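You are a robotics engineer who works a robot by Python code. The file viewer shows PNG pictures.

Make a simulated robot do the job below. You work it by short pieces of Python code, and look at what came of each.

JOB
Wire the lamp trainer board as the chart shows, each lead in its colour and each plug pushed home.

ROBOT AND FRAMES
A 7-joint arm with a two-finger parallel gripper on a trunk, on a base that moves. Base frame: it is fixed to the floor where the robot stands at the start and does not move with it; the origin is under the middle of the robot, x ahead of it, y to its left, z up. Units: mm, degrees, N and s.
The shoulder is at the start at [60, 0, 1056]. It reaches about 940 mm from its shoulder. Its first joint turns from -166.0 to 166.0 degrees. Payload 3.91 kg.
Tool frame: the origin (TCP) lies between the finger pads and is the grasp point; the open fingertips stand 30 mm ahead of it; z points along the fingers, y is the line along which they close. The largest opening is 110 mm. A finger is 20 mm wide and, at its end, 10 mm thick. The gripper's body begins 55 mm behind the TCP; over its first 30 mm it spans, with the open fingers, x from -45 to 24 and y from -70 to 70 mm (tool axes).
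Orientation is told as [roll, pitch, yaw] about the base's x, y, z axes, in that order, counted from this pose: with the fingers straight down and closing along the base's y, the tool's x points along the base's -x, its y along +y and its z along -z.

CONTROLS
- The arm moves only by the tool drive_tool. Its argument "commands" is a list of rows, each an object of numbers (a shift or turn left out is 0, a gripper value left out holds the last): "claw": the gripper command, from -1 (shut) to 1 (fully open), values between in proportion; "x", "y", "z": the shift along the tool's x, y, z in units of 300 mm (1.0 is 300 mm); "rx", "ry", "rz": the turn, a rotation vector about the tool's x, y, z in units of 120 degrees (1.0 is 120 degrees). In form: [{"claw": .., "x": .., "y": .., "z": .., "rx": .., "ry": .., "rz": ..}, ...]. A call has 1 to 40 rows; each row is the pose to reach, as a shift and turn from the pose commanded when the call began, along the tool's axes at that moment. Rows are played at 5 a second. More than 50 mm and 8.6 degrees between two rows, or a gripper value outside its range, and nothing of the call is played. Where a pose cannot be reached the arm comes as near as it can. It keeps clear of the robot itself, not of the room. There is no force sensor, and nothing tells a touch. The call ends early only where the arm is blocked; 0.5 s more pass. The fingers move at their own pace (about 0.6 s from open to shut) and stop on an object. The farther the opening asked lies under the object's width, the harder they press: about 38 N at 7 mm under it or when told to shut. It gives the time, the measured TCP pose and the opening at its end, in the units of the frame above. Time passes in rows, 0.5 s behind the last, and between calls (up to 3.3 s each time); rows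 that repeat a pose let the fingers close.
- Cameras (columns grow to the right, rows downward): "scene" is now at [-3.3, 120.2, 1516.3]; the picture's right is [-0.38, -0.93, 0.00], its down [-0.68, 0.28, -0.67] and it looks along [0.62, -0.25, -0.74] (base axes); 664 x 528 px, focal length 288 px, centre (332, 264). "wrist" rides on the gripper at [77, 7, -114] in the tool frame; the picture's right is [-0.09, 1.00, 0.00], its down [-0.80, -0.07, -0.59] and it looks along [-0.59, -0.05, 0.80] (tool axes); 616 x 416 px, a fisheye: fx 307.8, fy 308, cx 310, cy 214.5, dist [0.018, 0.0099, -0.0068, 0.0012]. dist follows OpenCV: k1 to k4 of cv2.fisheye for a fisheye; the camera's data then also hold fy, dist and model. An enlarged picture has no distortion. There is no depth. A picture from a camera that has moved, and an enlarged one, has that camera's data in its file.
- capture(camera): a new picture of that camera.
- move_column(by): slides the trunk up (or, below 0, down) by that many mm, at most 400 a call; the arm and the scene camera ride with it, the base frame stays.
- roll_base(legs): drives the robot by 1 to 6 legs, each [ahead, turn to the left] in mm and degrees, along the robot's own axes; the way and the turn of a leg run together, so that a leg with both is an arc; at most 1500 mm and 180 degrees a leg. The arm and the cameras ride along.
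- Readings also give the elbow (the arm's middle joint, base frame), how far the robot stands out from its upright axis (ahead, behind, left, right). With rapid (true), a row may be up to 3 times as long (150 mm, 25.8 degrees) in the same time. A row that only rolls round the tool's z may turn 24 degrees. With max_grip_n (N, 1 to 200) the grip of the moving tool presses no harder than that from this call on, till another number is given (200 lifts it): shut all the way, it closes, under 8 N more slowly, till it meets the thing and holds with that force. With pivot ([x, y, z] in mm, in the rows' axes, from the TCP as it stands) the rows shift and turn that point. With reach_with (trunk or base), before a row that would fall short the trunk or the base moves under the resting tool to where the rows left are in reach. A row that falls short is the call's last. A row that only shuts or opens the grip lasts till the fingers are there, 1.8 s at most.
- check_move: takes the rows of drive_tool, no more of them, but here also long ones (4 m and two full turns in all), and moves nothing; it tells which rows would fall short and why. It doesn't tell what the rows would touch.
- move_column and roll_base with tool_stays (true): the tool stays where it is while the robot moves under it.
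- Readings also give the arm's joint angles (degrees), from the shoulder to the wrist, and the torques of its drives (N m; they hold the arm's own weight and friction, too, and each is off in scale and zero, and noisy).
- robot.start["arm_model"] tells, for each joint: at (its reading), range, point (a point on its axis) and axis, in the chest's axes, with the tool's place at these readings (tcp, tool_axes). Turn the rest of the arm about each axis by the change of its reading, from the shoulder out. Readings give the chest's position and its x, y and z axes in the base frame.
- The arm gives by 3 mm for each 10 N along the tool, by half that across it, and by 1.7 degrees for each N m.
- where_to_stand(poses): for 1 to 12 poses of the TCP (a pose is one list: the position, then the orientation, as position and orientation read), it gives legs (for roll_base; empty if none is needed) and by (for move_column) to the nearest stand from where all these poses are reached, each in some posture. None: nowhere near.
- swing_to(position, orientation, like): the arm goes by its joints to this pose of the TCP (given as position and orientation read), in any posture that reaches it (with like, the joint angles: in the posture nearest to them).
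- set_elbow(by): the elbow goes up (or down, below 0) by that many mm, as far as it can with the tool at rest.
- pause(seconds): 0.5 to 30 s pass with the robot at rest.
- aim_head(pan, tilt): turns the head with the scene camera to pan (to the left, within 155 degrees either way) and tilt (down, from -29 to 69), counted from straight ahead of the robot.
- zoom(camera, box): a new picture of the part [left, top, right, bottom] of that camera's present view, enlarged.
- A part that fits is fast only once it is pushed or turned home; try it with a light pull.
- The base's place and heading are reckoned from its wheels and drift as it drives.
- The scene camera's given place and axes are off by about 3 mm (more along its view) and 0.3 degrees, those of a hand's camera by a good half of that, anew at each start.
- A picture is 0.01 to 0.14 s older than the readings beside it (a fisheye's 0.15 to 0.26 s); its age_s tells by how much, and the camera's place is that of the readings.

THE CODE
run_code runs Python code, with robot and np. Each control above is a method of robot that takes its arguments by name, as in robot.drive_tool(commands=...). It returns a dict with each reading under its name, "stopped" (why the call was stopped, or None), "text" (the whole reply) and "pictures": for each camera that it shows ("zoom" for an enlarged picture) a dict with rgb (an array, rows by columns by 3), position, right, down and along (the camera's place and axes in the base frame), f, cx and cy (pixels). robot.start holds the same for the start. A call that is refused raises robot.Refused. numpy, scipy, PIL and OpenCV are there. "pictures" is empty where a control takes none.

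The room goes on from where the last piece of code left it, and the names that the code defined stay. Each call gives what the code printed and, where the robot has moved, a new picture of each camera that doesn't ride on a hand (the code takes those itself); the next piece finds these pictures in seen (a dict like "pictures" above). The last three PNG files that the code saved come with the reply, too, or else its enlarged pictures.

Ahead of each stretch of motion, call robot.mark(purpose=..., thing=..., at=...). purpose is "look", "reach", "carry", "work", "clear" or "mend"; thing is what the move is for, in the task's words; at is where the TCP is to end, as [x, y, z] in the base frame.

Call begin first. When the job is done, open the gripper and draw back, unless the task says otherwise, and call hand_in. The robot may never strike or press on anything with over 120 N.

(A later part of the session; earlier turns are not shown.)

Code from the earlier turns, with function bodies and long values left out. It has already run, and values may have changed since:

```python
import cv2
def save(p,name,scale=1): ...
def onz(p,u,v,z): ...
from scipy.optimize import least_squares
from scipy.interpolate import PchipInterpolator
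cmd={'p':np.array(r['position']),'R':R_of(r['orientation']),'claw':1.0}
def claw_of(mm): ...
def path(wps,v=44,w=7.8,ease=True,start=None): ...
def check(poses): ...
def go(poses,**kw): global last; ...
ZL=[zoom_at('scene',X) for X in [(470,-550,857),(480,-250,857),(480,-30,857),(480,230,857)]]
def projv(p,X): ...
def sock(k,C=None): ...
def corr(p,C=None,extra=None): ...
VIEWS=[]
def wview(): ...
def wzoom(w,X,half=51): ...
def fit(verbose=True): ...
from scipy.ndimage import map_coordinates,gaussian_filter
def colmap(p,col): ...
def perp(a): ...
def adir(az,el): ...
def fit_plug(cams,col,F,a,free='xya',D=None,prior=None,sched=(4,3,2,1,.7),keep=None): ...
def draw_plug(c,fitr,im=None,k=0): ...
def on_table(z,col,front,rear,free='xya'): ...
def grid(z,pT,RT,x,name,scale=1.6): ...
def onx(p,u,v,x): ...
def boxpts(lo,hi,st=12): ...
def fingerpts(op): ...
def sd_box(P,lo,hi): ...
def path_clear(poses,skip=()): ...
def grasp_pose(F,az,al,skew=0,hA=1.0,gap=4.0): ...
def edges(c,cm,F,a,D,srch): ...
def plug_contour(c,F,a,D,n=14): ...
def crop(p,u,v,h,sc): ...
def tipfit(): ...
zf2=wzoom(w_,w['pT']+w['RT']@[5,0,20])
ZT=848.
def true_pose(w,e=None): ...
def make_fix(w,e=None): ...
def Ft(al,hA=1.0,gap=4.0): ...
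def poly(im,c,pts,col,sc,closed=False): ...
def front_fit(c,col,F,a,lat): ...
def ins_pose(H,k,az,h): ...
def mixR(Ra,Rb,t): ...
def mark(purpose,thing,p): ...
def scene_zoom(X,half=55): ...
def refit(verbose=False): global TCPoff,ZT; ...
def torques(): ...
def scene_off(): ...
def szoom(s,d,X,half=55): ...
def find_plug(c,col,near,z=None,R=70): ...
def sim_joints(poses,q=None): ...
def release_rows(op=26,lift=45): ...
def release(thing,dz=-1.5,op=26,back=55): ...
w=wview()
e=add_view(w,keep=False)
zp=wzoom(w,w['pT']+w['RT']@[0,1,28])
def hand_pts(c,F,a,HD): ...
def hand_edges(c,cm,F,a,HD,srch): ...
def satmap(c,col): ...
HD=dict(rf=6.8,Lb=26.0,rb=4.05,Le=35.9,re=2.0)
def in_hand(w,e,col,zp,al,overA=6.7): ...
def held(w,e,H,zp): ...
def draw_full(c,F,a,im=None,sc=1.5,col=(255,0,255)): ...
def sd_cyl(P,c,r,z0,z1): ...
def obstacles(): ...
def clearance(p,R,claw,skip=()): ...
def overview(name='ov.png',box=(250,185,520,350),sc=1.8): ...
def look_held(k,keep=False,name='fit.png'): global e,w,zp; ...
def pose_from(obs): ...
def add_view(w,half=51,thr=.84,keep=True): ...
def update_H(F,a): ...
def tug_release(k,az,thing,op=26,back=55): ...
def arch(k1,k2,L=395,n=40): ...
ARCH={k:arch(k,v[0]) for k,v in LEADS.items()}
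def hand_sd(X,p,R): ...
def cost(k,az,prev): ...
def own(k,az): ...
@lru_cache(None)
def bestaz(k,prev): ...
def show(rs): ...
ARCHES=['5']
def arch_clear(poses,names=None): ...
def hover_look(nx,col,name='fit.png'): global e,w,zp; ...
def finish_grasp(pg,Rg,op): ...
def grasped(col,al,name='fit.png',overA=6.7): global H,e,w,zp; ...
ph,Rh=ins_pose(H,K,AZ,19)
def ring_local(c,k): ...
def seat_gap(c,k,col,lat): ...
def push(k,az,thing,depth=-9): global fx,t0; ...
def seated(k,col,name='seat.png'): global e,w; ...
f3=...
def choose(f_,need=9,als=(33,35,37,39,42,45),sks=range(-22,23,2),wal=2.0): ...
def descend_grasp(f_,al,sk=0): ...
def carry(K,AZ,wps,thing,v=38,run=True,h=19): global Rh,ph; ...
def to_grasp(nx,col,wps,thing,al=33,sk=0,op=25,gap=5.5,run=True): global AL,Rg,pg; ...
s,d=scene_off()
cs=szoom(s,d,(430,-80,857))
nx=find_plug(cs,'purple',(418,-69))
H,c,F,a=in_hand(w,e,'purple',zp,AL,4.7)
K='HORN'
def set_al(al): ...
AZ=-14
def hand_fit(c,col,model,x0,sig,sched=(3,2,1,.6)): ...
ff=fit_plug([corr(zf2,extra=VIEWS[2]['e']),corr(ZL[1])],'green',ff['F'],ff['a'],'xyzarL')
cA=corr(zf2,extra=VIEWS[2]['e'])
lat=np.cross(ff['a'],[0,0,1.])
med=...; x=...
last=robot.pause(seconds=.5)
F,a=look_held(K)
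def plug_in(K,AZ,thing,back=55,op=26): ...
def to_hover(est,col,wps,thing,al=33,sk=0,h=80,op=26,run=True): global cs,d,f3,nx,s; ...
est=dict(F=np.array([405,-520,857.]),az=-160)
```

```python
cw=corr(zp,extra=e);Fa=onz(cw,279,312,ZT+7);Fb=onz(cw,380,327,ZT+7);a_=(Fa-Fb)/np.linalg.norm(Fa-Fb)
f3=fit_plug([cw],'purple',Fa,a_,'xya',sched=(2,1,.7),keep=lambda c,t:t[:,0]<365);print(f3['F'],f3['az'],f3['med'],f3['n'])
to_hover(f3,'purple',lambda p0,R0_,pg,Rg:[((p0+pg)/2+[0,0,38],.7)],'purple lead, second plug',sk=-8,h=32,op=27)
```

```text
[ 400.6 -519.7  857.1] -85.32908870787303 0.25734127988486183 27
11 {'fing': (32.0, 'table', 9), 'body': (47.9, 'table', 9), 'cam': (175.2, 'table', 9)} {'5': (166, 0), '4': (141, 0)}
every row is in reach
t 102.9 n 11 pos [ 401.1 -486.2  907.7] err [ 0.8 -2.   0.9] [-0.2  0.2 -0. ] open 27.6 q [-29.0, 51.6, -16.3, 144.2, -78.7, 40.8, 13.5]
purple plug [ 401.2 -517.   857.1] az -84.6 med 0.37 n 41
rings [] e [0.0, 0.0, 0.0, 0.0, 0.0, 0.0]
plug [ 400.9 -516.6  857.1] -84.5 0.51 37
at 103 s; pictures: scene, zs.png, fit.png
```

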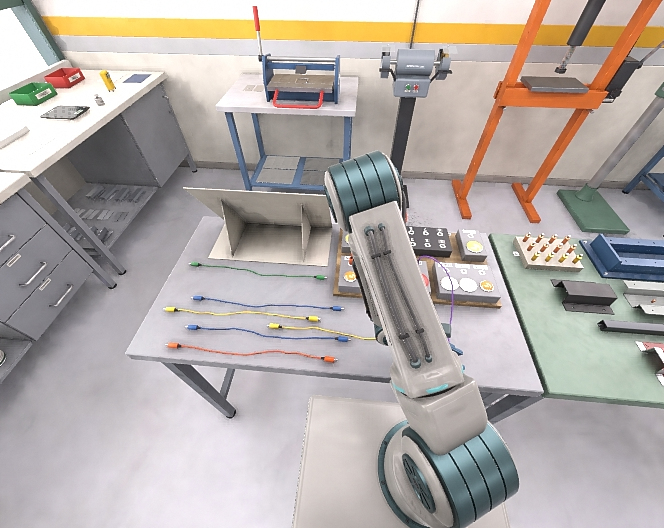

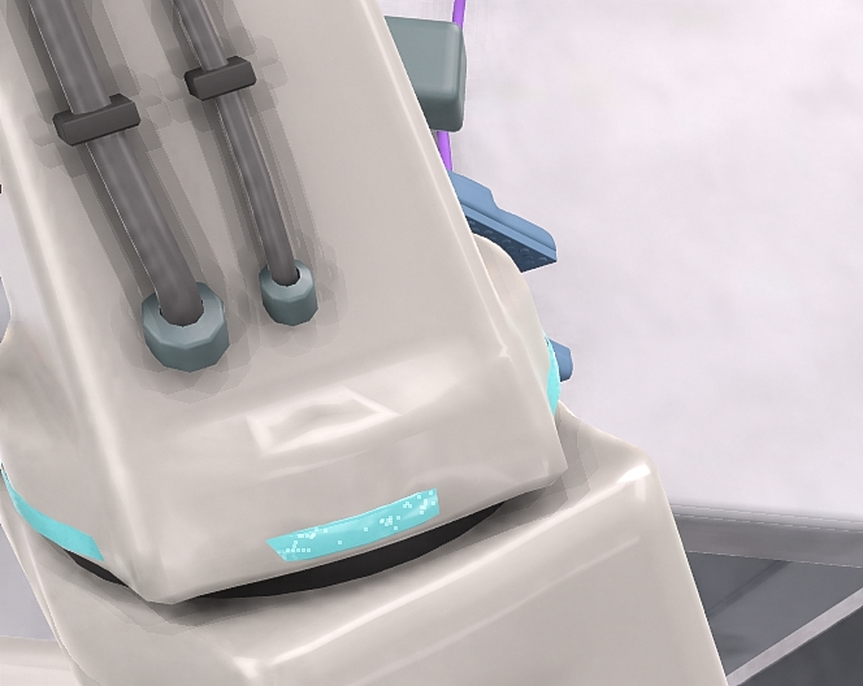

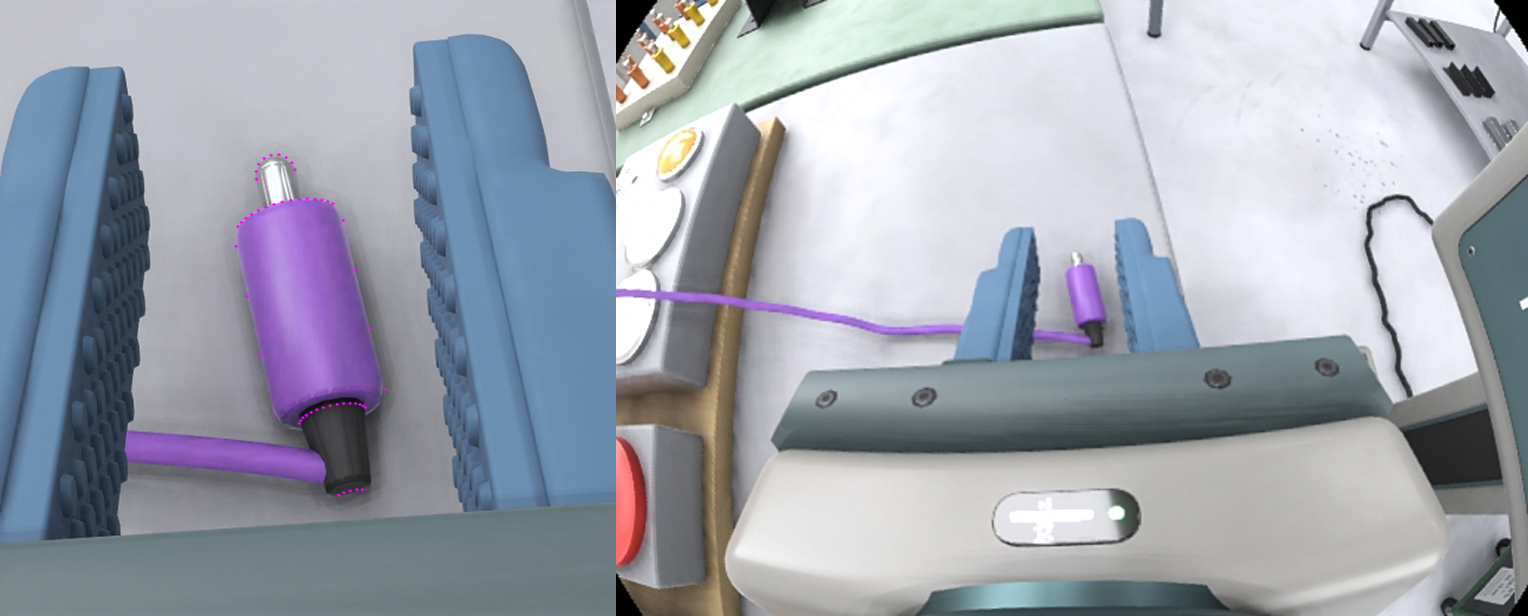

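```python
def descend_grasp(f_,al,sk=0,gap=5.5):
    fx=make_fix(w,e);pg,Rg=grasp_pose(f_['F'],f_['az'],al,sk,hA=0,gap=gap);op=cmd['claw'];t0=torques()
    h0=true_pose(w,e)[0][2]-pg[2];hs=[h for h in (h0*.7,h0*.42) if h>16]+[11,3.5,-1.8]
    P=[];n_=len(hs)
    for i,h in enumerate(hs):
        p_,R_=fx(pg+[0,0,h],Rg);t=min(1,(i+1)/max(1,n_-2));P.append((np.r_[cmd['p'][:2]+(p_-cmd['p'])[:2]*t,p_[2]],mixR(cmd['R'],R_,t),op))
    P.append((P[-1][0],P[-1][1],-1.0));print(path_clear(P[:-1],('table',)))
    r=go(P);print('torque change',torques()-t0);return r
AL=33;descend_grasp(f3,AL,-8,gap=4.2);grasped('purple',AL,overA=6.4)
```

```text
cmd-true [-2.1   0.27 -0.87] [ 0.12 -0.05  0.06]
{'fing': (166.4, 'board', 3), 'body': (136.1, 'board', 3), 'cam': (207.7, 'hornc', 3)}
t 104.4 n 5 pos [ 397.6 -482.6  874.7] err [-0.4 -0.9  2.5] [-0.2  0.1  0.1] open 12.2 q [-29.9, 58.4, -15.3, 142.4, -82.6, 39.1, 20.8]
torque change [-0.   1.   1.1 -0.6 -0.4 -1.2  0. ]
rings [] e [0.0, 0.0, 0.0, 0.0, 0.0, 0.0]
in hand [ 7.8   0.81 45.78] al 38.34 gap 11.04 A over table 0.96 yaw,tilt [ 2.76 -5.5 ] med 0.46
torques [-0.72, -14.73, -1.8, 0.43, -0.39, -0.41, 0.21]
at 104 s; pictures: scene, fit.png
```

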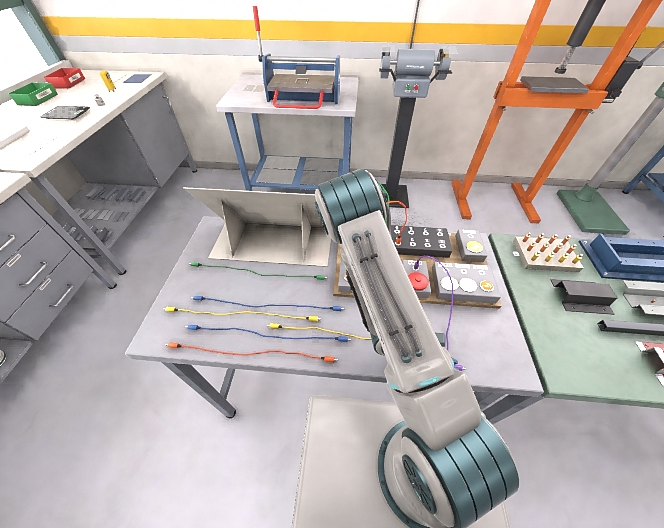

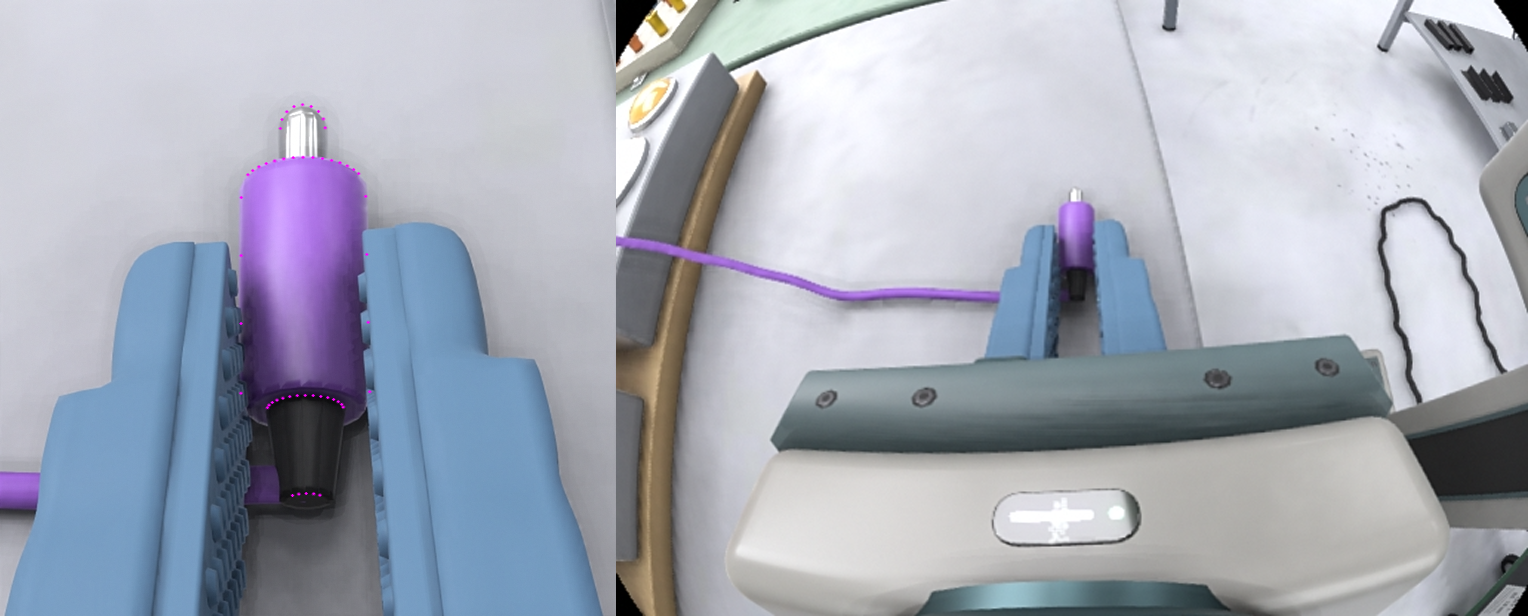

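```python
H,c,F,a=in_hand(w,e,'purple',zp,AL,7.8)
K='10';AZ=86
P=carry(K,AZ,lambda ph,Rh:[((450,-500,965),.3),((640,-520,1050),.8),((800,-450,1065),1.0),(ph+[0,-22,55],1.0)],'purple lead, plug for fuse 10',run=False,h=21)
```

```text
in hand [ 8.32  0.83 44.  ] al 36.25 gap 10.32 A over table 0.96 yaw,tilt [ 2.54 -3.41] med 0.21
seat {'fing': (23.7, 'plug5'), 'body': (30.8, 'plug4'), 'cam': (99.5, 'plug4')}
22 {'fing': (30.6, 'fuse', 19), 'body': (50.9, 'plug4', 19), 'cam': (92.4, 'fuse', 19)} {'5': (21, 20), '4': (-1, 20)}
would fall short: row 2, 3 (row 2: joint 4 at its end (1 is at the shoulder); short by 4.0 mm and 1.0 degrees; another posture of the arm reaches the last pose; with reach_with the robot looks for a place from which the rows are in reach)
[[ -29.7   54.1  -15.7  144.   -80.7   40.    17.2    0. ]
 [  -5.5   24.6  -13.4  142.7  -66.2   23.8  -30.3    0.1]
 [  39.6   26.1   23.   115.6  -10.    39.5  -98.3    0. ]
 [  41.5   46.    32.1   82.     3.6   61.  -106.     0. ]
 [  27.7   62.8   34.    52.8    6.9   71.   -99.2    0. ]
 [  20.3   71.5   32.9   50.     5.9   62.5  -98.1    0. ]]
at 107 s; pictures: scene
```

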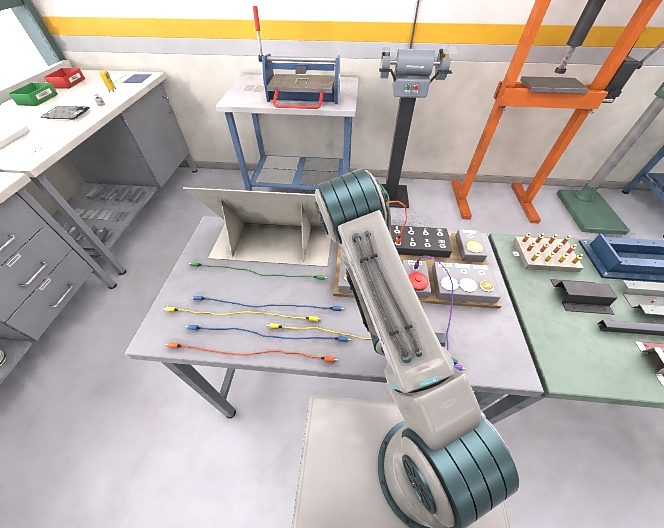

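```python
grasped('purple',AL,overA=7.8)
def carry(K,AZ,wps,thing,v=38,run=True,h=19,lift=(0,0,28)):
    global ph,Rh
    ph,Rh=ins_pose(H,K,AZ,h);p0=cmd['p'];R0_=cmd['R']
    W=[(p0+lift,R0_)]+[(np.array(p_,float),(mixR(R0_,Rh,t) if np.isscalar(t) else t)) for p_,t in wps(ph,Rh)]+[(ph,Rh)]
    P=path(W,v=v);P.append(P[-1])
    print('seat',clearance(*ins_pose(H,K,AZ,0),claw_of(26),('fuse','hlR','hlL','horn','fogL')))
    print(len(P),path_clear(P[1:]),arch_clear(P));ck=check(P);print(ck)
    if run and 'every row' in ck:
        mark('carry',thing,ph);go(P);F,a=look_held(K,keep=True);update_H(F,a);overview();return F,a
    print(sim_joints(P)[::4]);return P
P=carry(K,AZ,lambda ph,Rh:[((490,-505,965),.27),((650,-520,1050),.8),((800,-450,1065),1.0),(ph+[0,-22,55],1.0)],'purple lead, plug for fuse 10',run=False,h=21,lift=(18,-2,26))
```

```text
rings [] e [0.0, 0.0, 0.0, 0.0, 0.0, 0.0]
in hand [ 8.33  0.88 43.99] al 36.28 gap 10.32 A over table 0.92 yaw,tilt [ 2.45 -3.4 ] med 0.16
torques [-0.72, -14.73, -1.8, 0.43, -0.39, -0.41, 0.21]
seat {'fing': (23.8, 'plug5'), 'body': (30.8, 'plug4'), 'cam': (99.6, 'plug4')}
22 {'fing': (30.6, 'fuse', 19), 'body': (50.9, 'plug4', 19), 'cam': (92.3, 'fuse', 19)} {'5': (21, 20), '4': (0, 20)}
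every row is in reach
[[ -28.8   54.5  -15.8  142.   -79.8   40.3   15.     0. ]
 [  -1.8   27.2   -9.1  134.6  -59.2   28.5  -38.3    0. ]
 [  37.6   28.1   22.6  112.   -12.4   41.   -95.3    0. ]
 [  41.8   46.6   32.9   81.2    2.7   61.3 -105.2    0. ]
 [  27.9   63.1   34.9   52.6    6.    71.1  -98.7    0. ]
 [  20.6   71.8   33.8   49.9    5.    62.7  -97.7    0. ]]
at 107 s; pictures: scene, fit.png
```

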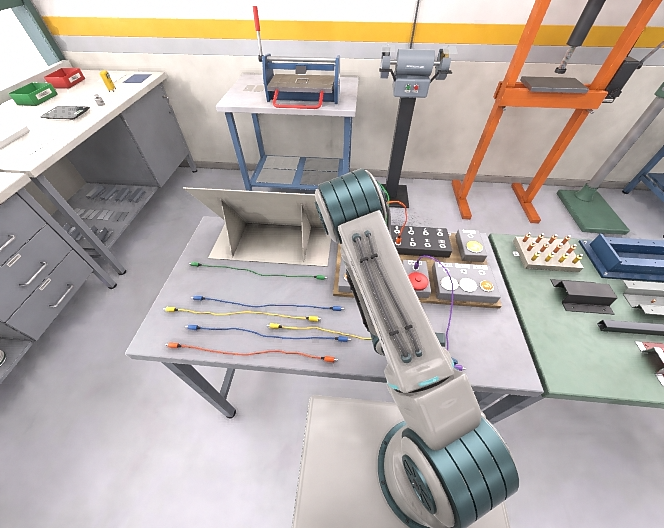

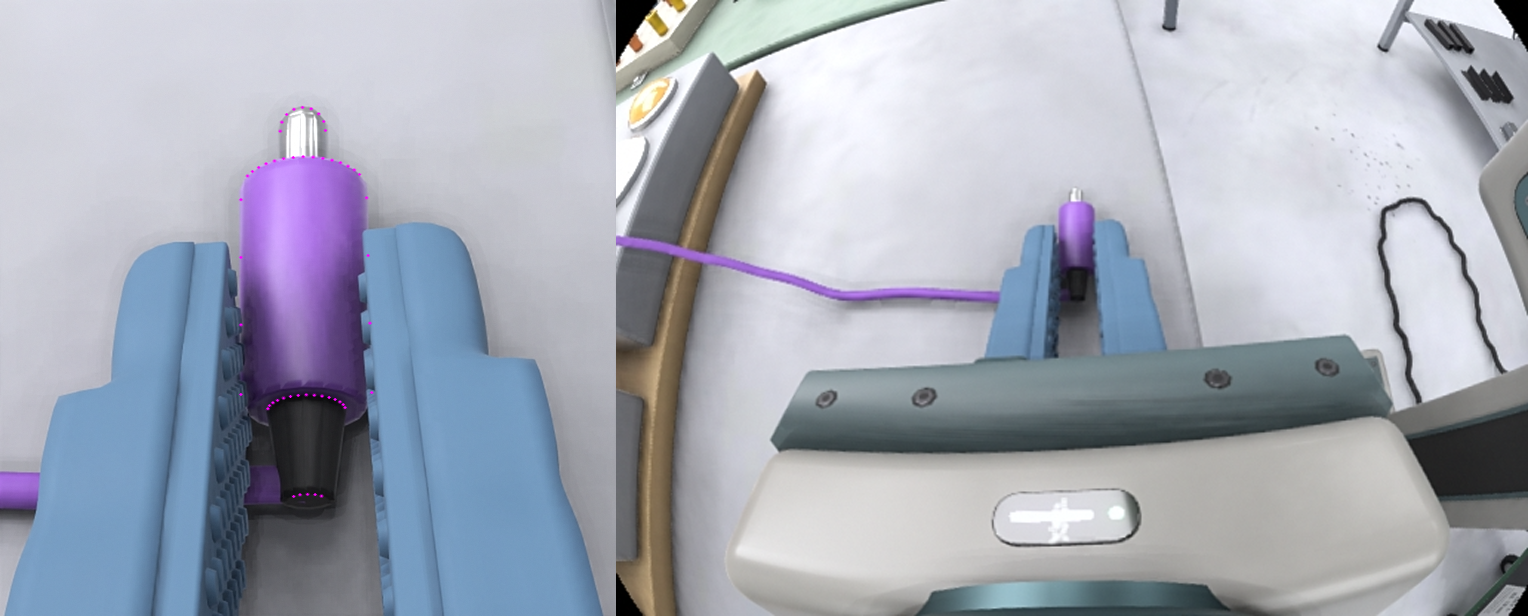

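```python
F,a=carry(K,AZ,lambda ph,Rh:[((490,-505,965),.27),((650,-520,1050),.8),((800,-450,1065),1.0),(ph+[0,-22,55],1.0)],'purple lead, plug for fuse 10',h=21,lift=(18,-2,26))
s,d=scene_off();cs=szoom(s,d,F,half=20);save(draw_full(cs,F,a,sc=1.4),'zs.png')
```

```text
seat {'fing': (23.8, 'plug5'), 'body': (30.8, 'plug4'), 'cam': (99.6, 'plug4')}
22 {'fing': (30.6, 'fuse', 19), 'body': (50.9, 'plug4', 19), 'cam': (92.3, 'fuse', 19)} {'5': (21, 20), '4': (0, 20)}
every row is in reach
t 112.0 n 22 pos [ 853.9 -339.3  961.1] err [ 0.6  1.7 -0.4] [-0.2  0.1  0.2] open 12.3 q [19.6, 71.5, 31.9, 49.7, 6.9, 62.9, -98.4]
rings ['DIPa', 'MAINa', '9', '10'] e [-0.1, 0.8, 0.9, 0.05, 0.1, -0.06]
slip along,side,yaw,pivot [ 0.12 -0.02 -0.79  0.48] med 0.44 axis [ 0.01 -0.01 -1.  ]
F - socket [ 0.86  2.53 22.61] tip [ 0.95  2.44 12.61]
at 112 s; pictures: scene, fit.png, ov.png, zs.png
```

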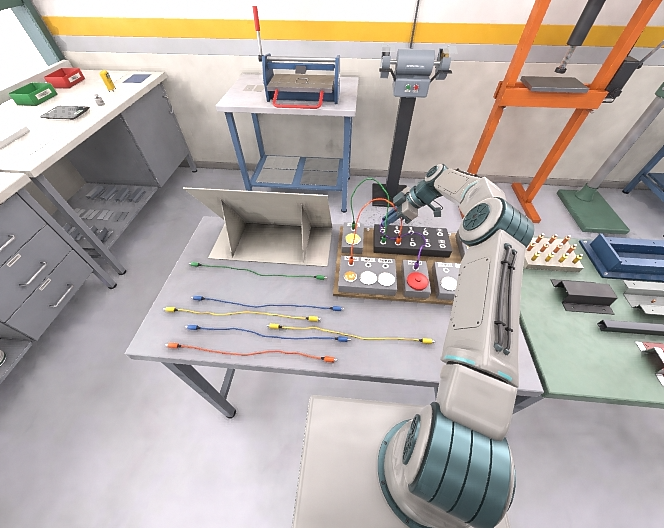

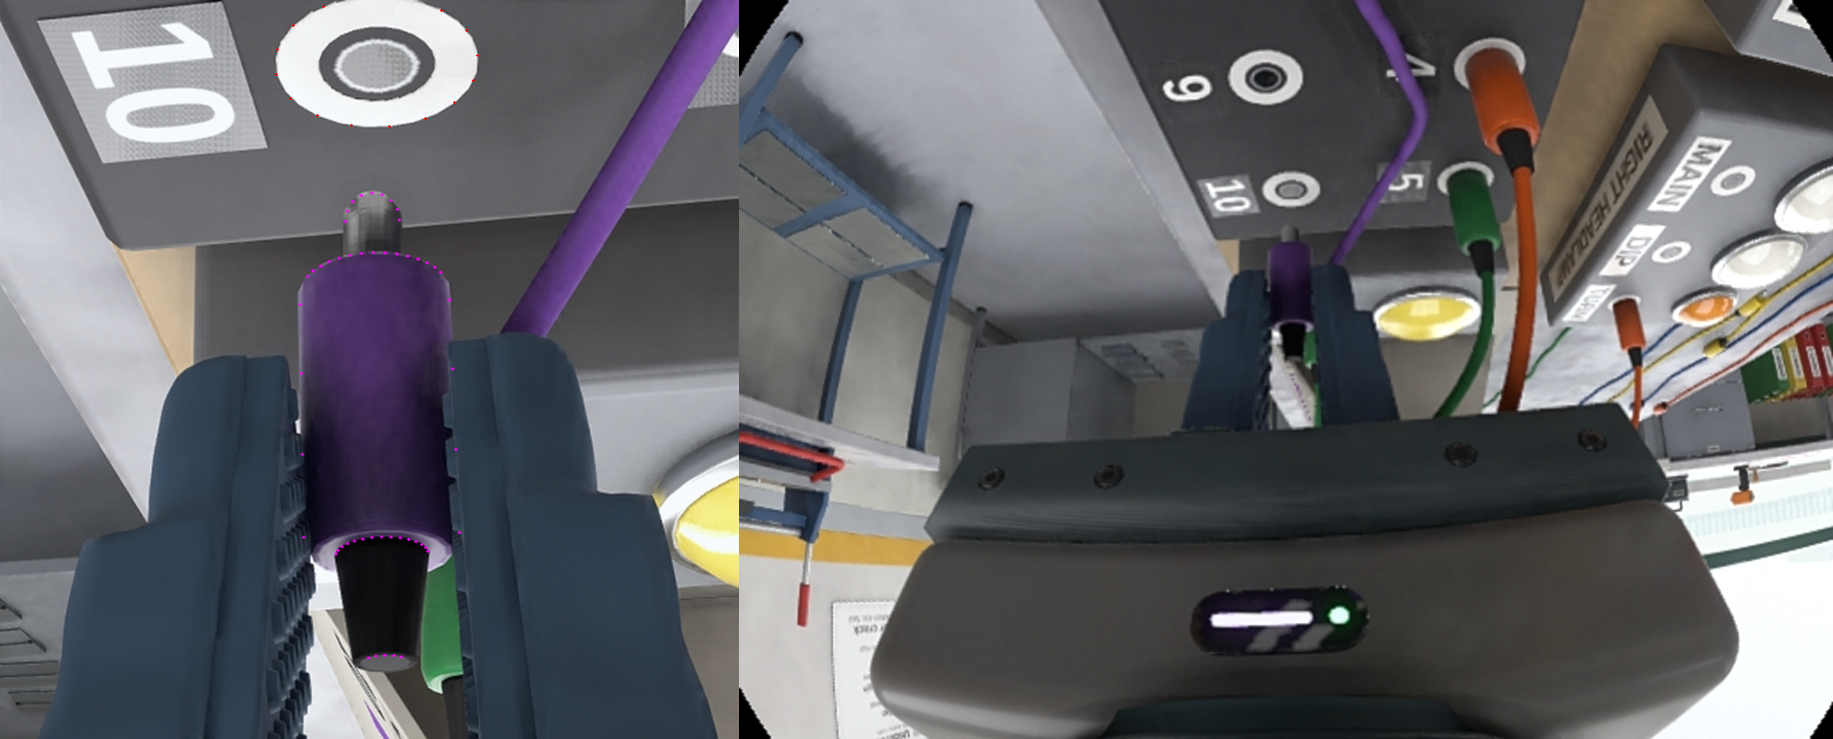

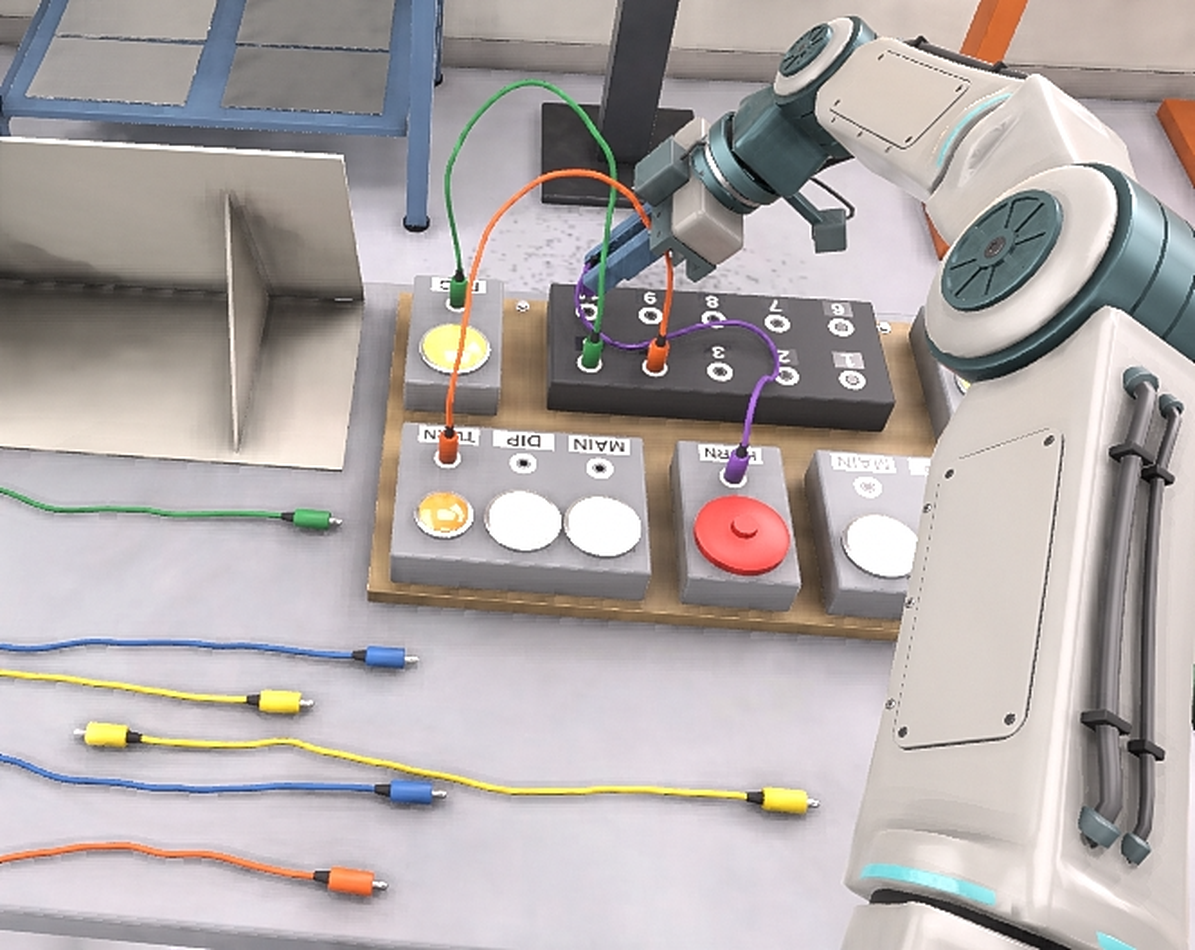

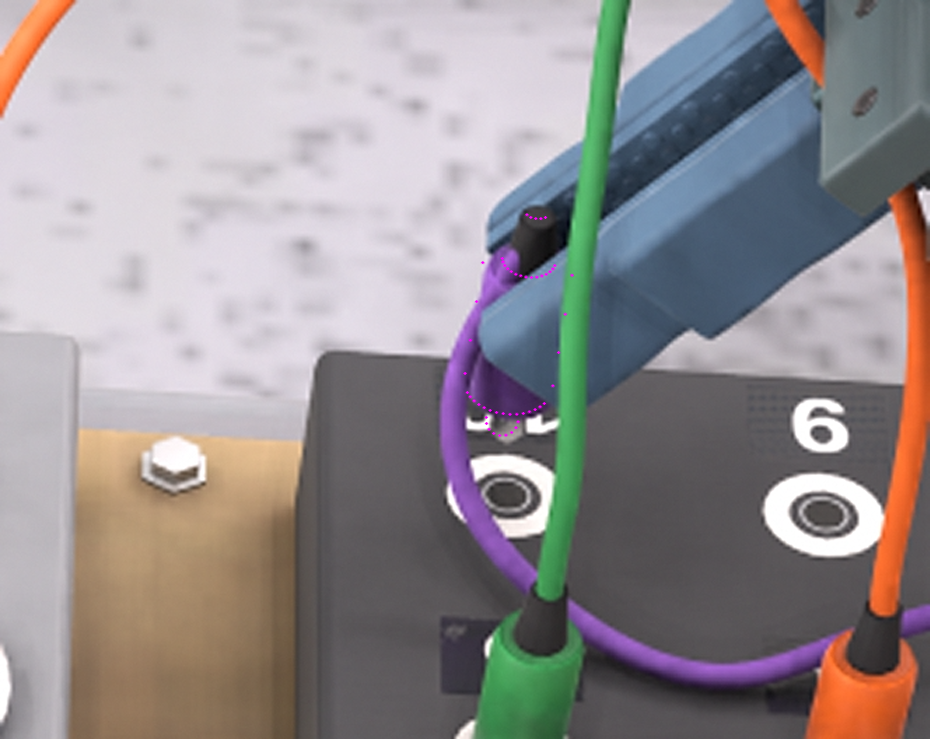

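```python
update_H(F+[0,-.5,0],a)
plug_in(K,AZ,'purple lead, plug into fuse 10',back=60);overview(box=(320,170,500,310))
```

```text
cmd-true [-0.86 -2.64 -1.73] [-0.03 -0.22 -0.2 ]
t 113.6 n 8 pos [ 851.5 -342.4  940.3] err [-1.2  1.  10.6] [ 0.8 -0.2 -0.1] open 12.5 q [20.1, 74.2, 32.2, 48.6, 7.3, 62.4, -99.7]
torque change [ 2.1 10.6 -5.   3.6 -2.2 -0.8 -0.1]
rings ['DIPa', 'MAINa', '9'] e [0.37, -0.25, 0.8, -0.05, -0.1, -0.17]
slip along,side,yaw,pivot [-0.53 -0.16 -1.02 -3.03] med 0.38 axis [ 0.03  0.06 -1.  ]
F - socket [-0.16 -0.44  0.83] tip [ 0.13  0.19 -9.14]
SEAT 10 gap -0.28 side 0.73 med 0.79 ring shift [0.  0.1 0. ]
t 115.7 n 6 pos [ 849.1 -378.9  990.5] err [0.6 0.2 2.2] [ 0.2 -0.1 -0. ] open 25.5 q [23.1, 69.7, 32.5, 49.0, 7.3, 67.2, -99.4]
rings ['DIPa', 'MAINa', '9'] e [-2.12, -0.38, 0.81, -0.03, -0.07, 0.07]
SEAT 10 gap -0.14 side 0.59 med 0.81 ring shift [-0.8  0.6  0. ]
at 116 s; pictures: scene, fit.png, seat.png, ov.png
```

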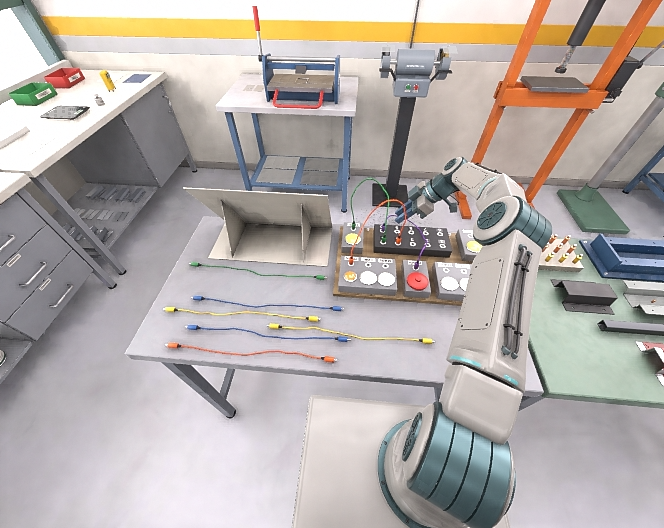

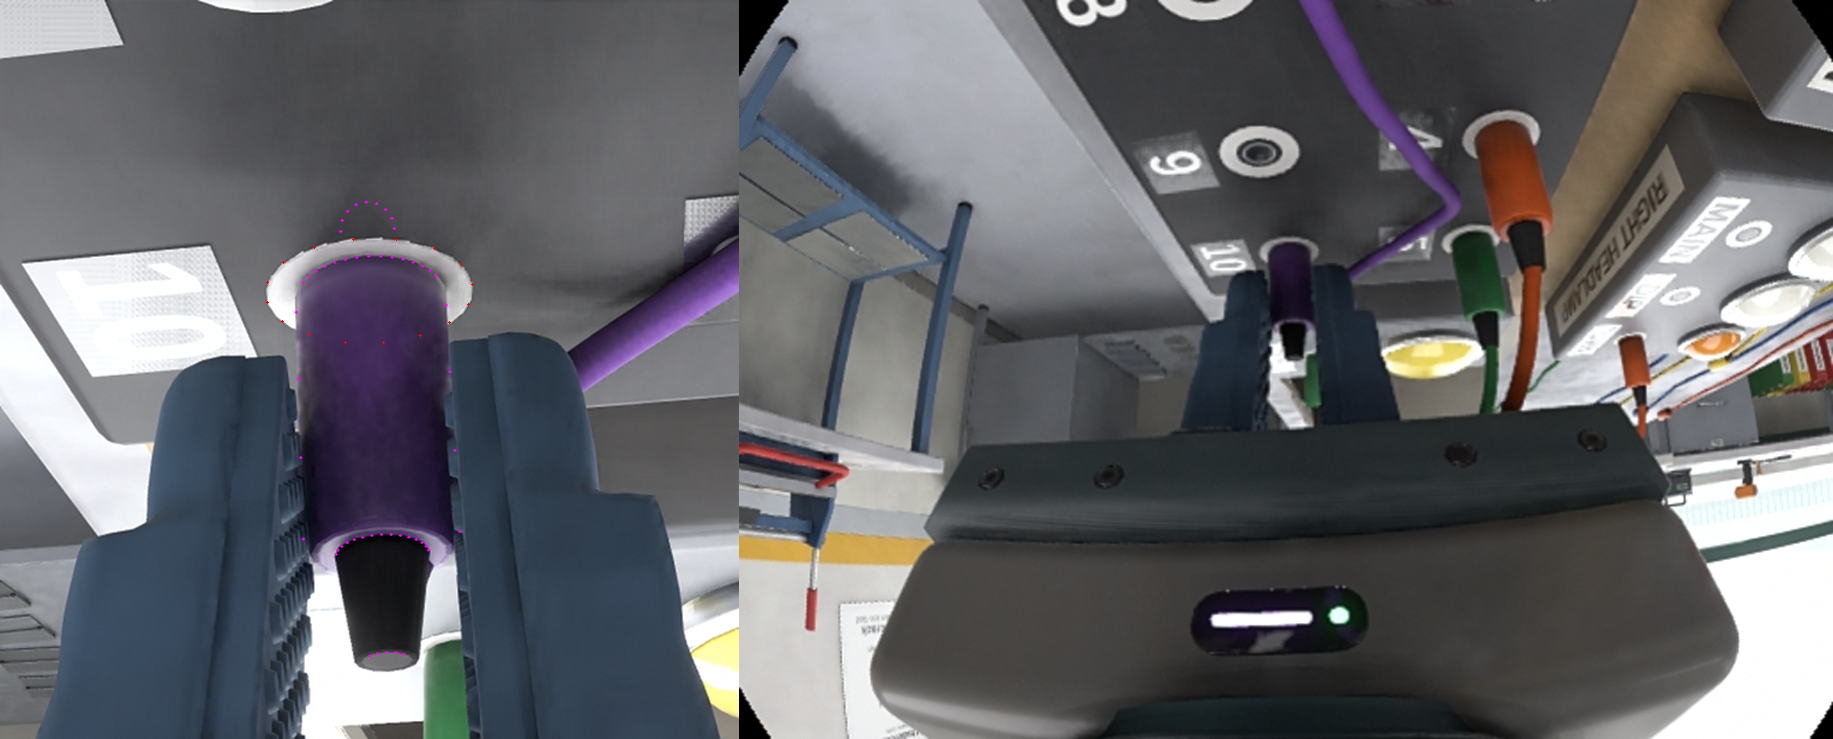

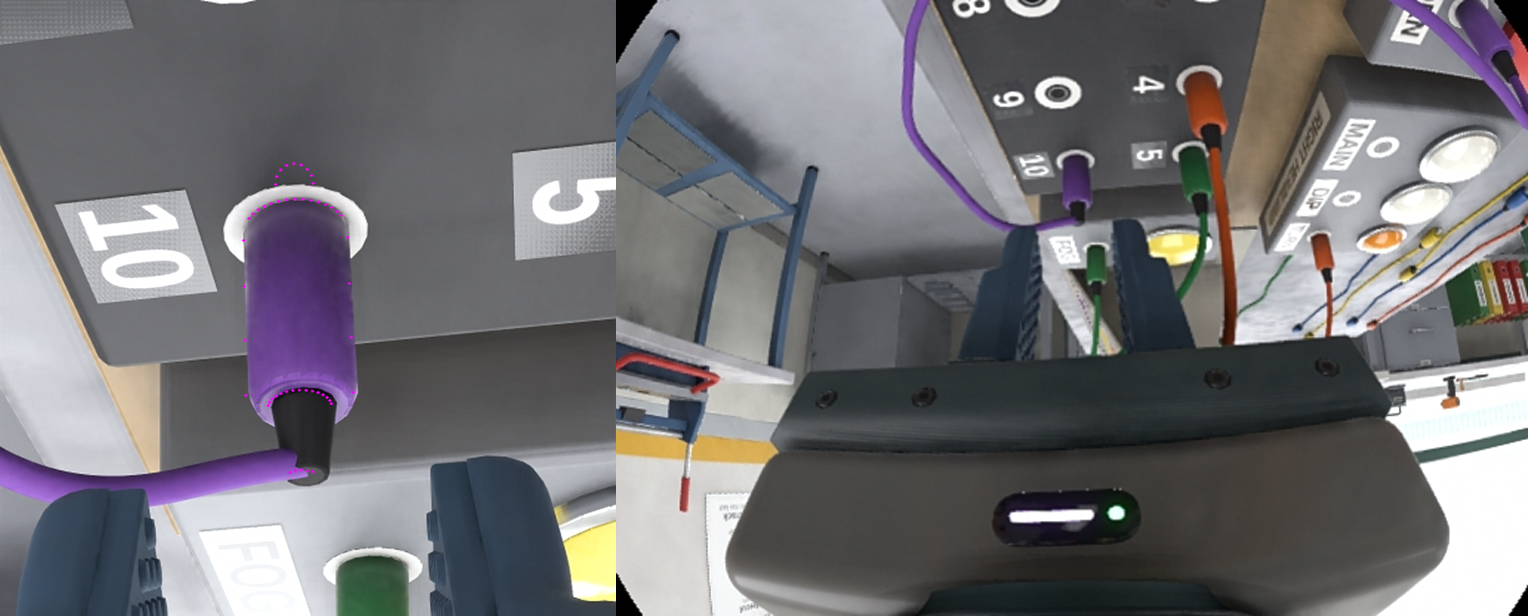

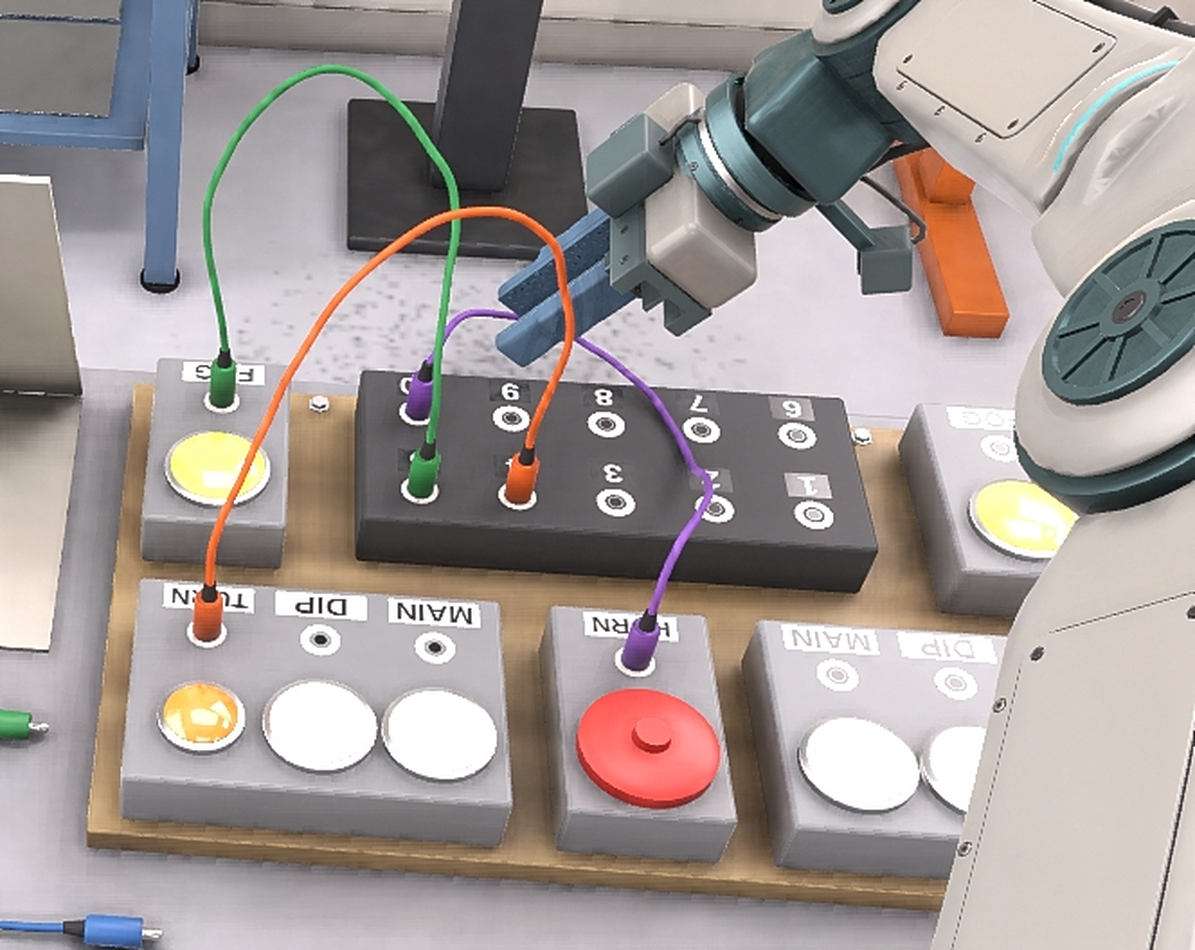

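```python
w=wview();e=add_view(w,keep=False);s,d=scene_off();cs=szoom(s,d,(800,-400,940),half=62)
cwf=corr(w,extra=e)
def cable_px(c,col,thr=.17):
    m=(colmap(c,col)>thr).astype('u1');return m
def carve(cams,col,lo,hi,st=2.5):
    g=[np.arange(a_,b_,st) for a_,b_ in zip(lo,hi)];X=np.array(np.meshgrid(*g,indexing='ij')).reshape(3,-1).T
    for c in cams:
        m=cv2.dilate(cable_px(c,col),np.ones((3,3),'u1'));u,v=projv(c,X);H_,W_=m.shape
        ok=(u>=0)&(u<W_-1)&(v>=0)&(v<H_-1)&((X-c['position'])@c['along']>0);ok[ok]=m[np.round(v[ok]).astype(int),np.round(u[ok]).astype(int)]>0;X=X[ok]
    return X
X=carve([cs,cwf],'purple',(660,-520,880),(960,-290,1080))
from scipy.cluster.vq import kmeans2
print(len(X));cen=np.array(sorted({tuple(np.round(x/20).astype(int)) for x in X}));print([tuple(np.round(X[(np.round(X/20)==c_).all(1)].mean(0)).astype(int).tolist()) for c_ in cen])
save(cs,'zs.png',1.6);save(w,'w.png',1.8);seated('10','purple')
```

```text
rings ['DIPa', 'MAINa', '9'] e [-1.31, -0.63, 0.58, -0.0, -0.06, 0.04]
2075
[(689, -420, 906), (686, -419, 919), (684, -416, 936), (674, -410, 926), (676, -410, 935), (700, -430, 917), (708, -430, 938), (707, -430, 954), (697, -421, 906), (698, -422, 918), (701, -425, 942), (703, -425, 953), (723, -432, 926), (722, -433, 940), (722, -436, 959), (728, -440, 973), (712, -422, 902), (712, -427, 925), (712, -428, 940), (711, -428, 955), (736, -437, 928), (739, -441, 941), (739, -445, 959), (735, -444, 975), (758, -452, 953), (752, -448, 945), (752, -449, 955), (846, -396, 964), (850, -320, 919), (865, -365, 960), (868, -332, 942), (858, -319, 906), (857, -321, 915), (860, -324, 935), (889, -432, 908), (889, -432, 911), (888, -355, 945), (879, -358, 952), (885, -340, 942), (880, -348, 950), (872, -330, 942), (893, -431, 906), (893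, -431, 911), (897, -424, 907), (898, -420, 913), (903, -409, 915), (906, -372, 928), (900, -372, 934), (905, -361, 928), (897, -360, 937), (904, -342, 926), (896, -343, 936), (912, -374, 922), (911, -365, 922), (930, -340, 889), (924, -341, 901), (914, -342, 915), (936, -342, 886), (932, -342, 894)]
rings ['DIPa', 'MAINa', '9'] e [-1.31, -0.63, 0.58, -0.0, -0.06, 0.04]
SEAT 10 gap -0.18 side 0.58 med 1.17 ring shift [-0.1  0.1  0. ]
at 116 s; pictures: zs.png, w.png, seat.png
```

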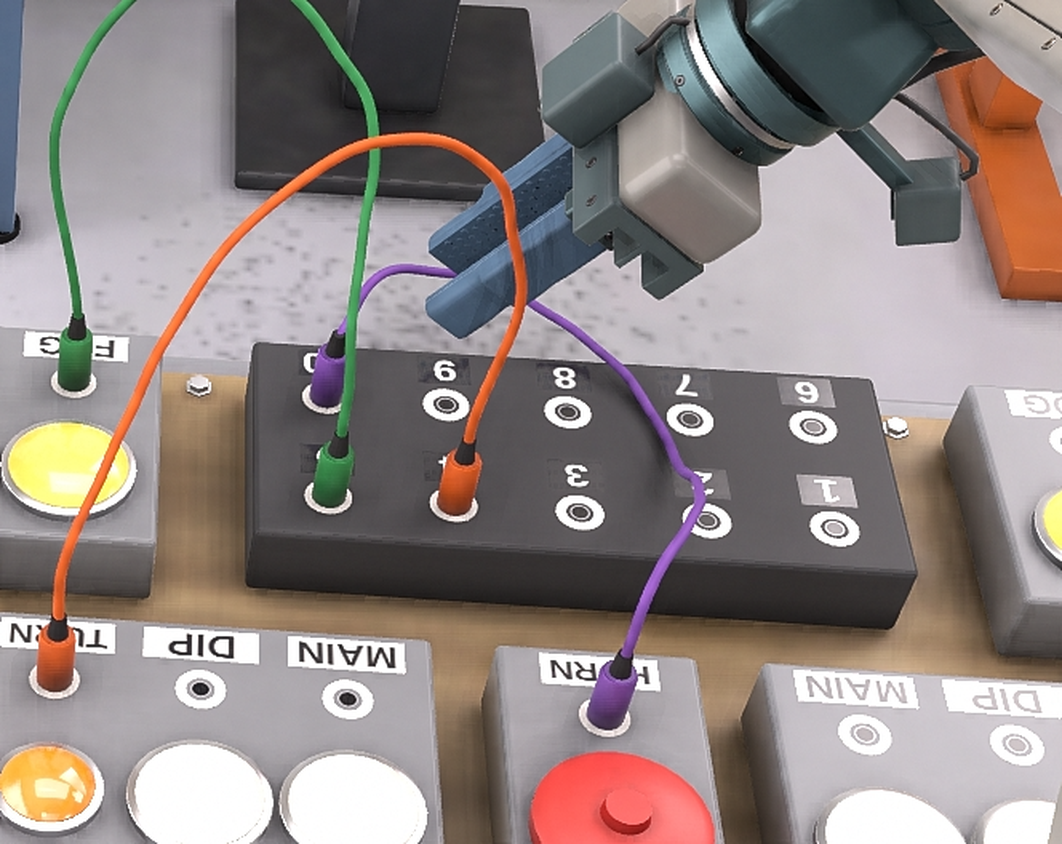

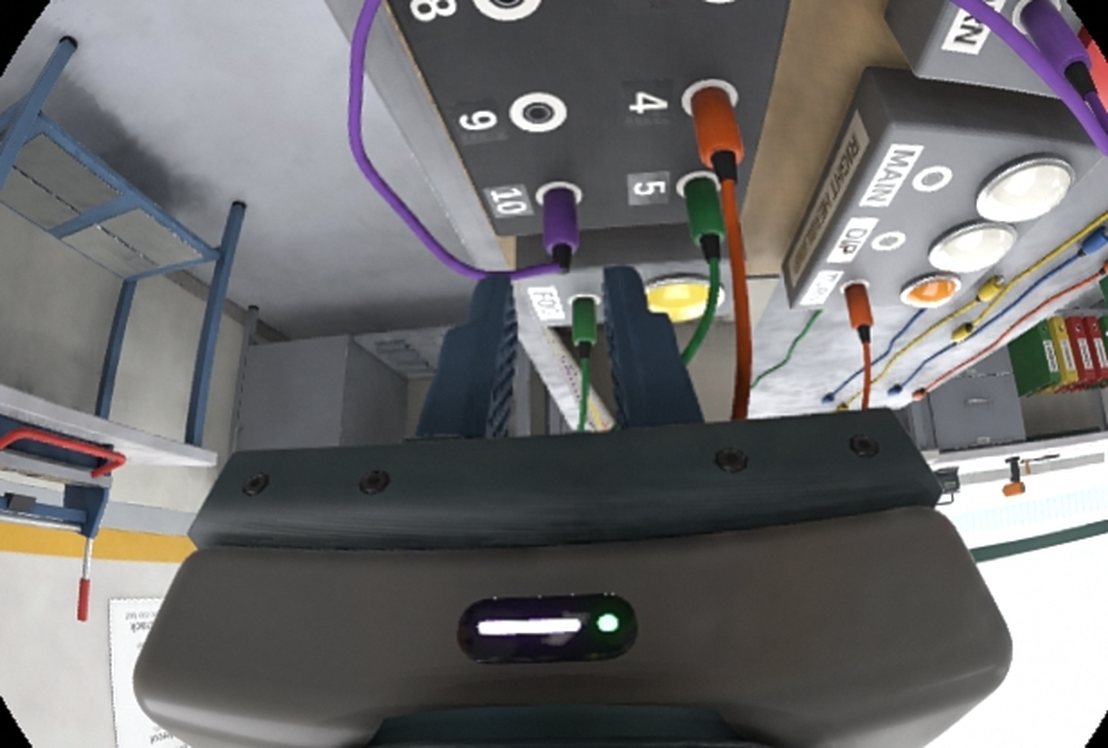

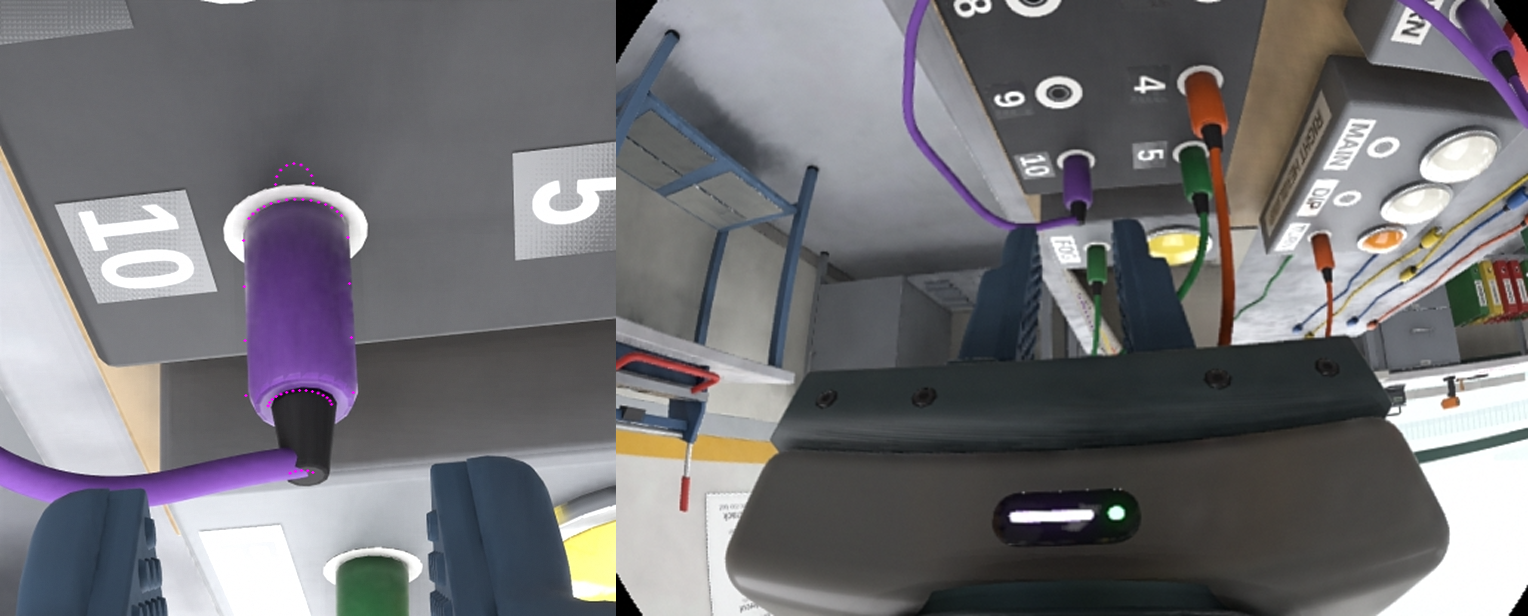

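```python
def polyline(pts,st=8):
    pts=np.array(pts,float);L=np.r_[0,np.cumsum(np.linalg.norm(np.diff(pts,axis=0),axis=1))];return PchipInterpolator(L,pts)(np.arange(0,L[-1],st))
ARCH['10']=polyline([(856,-322,936),(888,-345,946),(905,-372,928),(897,-424,907),(858,-458,903),(815,-468,908),(760,-455,955),(722,-438,973),(698,-426,958),(691,-422,936)]);ARCHES.append('10')
cs=szoom(s,d,(505,-110,857));nx=find_plug(cs,'yellow',(505,-118));save(cs,'zs.png')
P=to_grasp(nx,'yellow',lambda p0,R0_,pg,Rg:[(p0+[-18,-45,55],.02),((720,-450,1100),.15),((580,-330,1090),.45),((512,-140,985),.88)],'yellow lead, first plug',op=26)
```

```text
yellow plug [ 505.7 -129.7  857.1] az -88.7 med 0.17 n 50
at grasp {'fing': (78.0, 'board'), 'body': (126.6, 'board'), 'cam': (187.6, 'hlR')}
22 {'fing': (26.0, 'table', 17), 'body': (41.9, 'table', 17), 'cam': (138.5, 'fuse', 0)} {'5': (53, 0), '4': (31, 0), '10': (54, 0)}
every row is in reach
t 120.9 n 22 pos [502.8 -94.7 875.2] err [-2.1 -1.1  3.6] [-0.3 -0.1  0.1] open 12.2 q [-42.3, 67.1, 14.7, 84.6, -43.4, 87.4, -10.6]
rings ['DIPa', 'MAINa', 'FOGb', 'MAINb', 'DIPb', 'TURNb', '1', '2', '3'] e [0.51, 1.4, 1.04, 0.07, 0.01, -0.06]
in hand [ 4.82  0.11 40.93] al 33.55 gap 6.25 A over table 0.6 yaw,tilt [ 0.92 -0.64] med 0.27
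torques [-1.08, -20.27, 1.42, -4.19, -0.23, -0.55, 0.2]
at 121 s; pictures: scene, zs.png, fit.png
```

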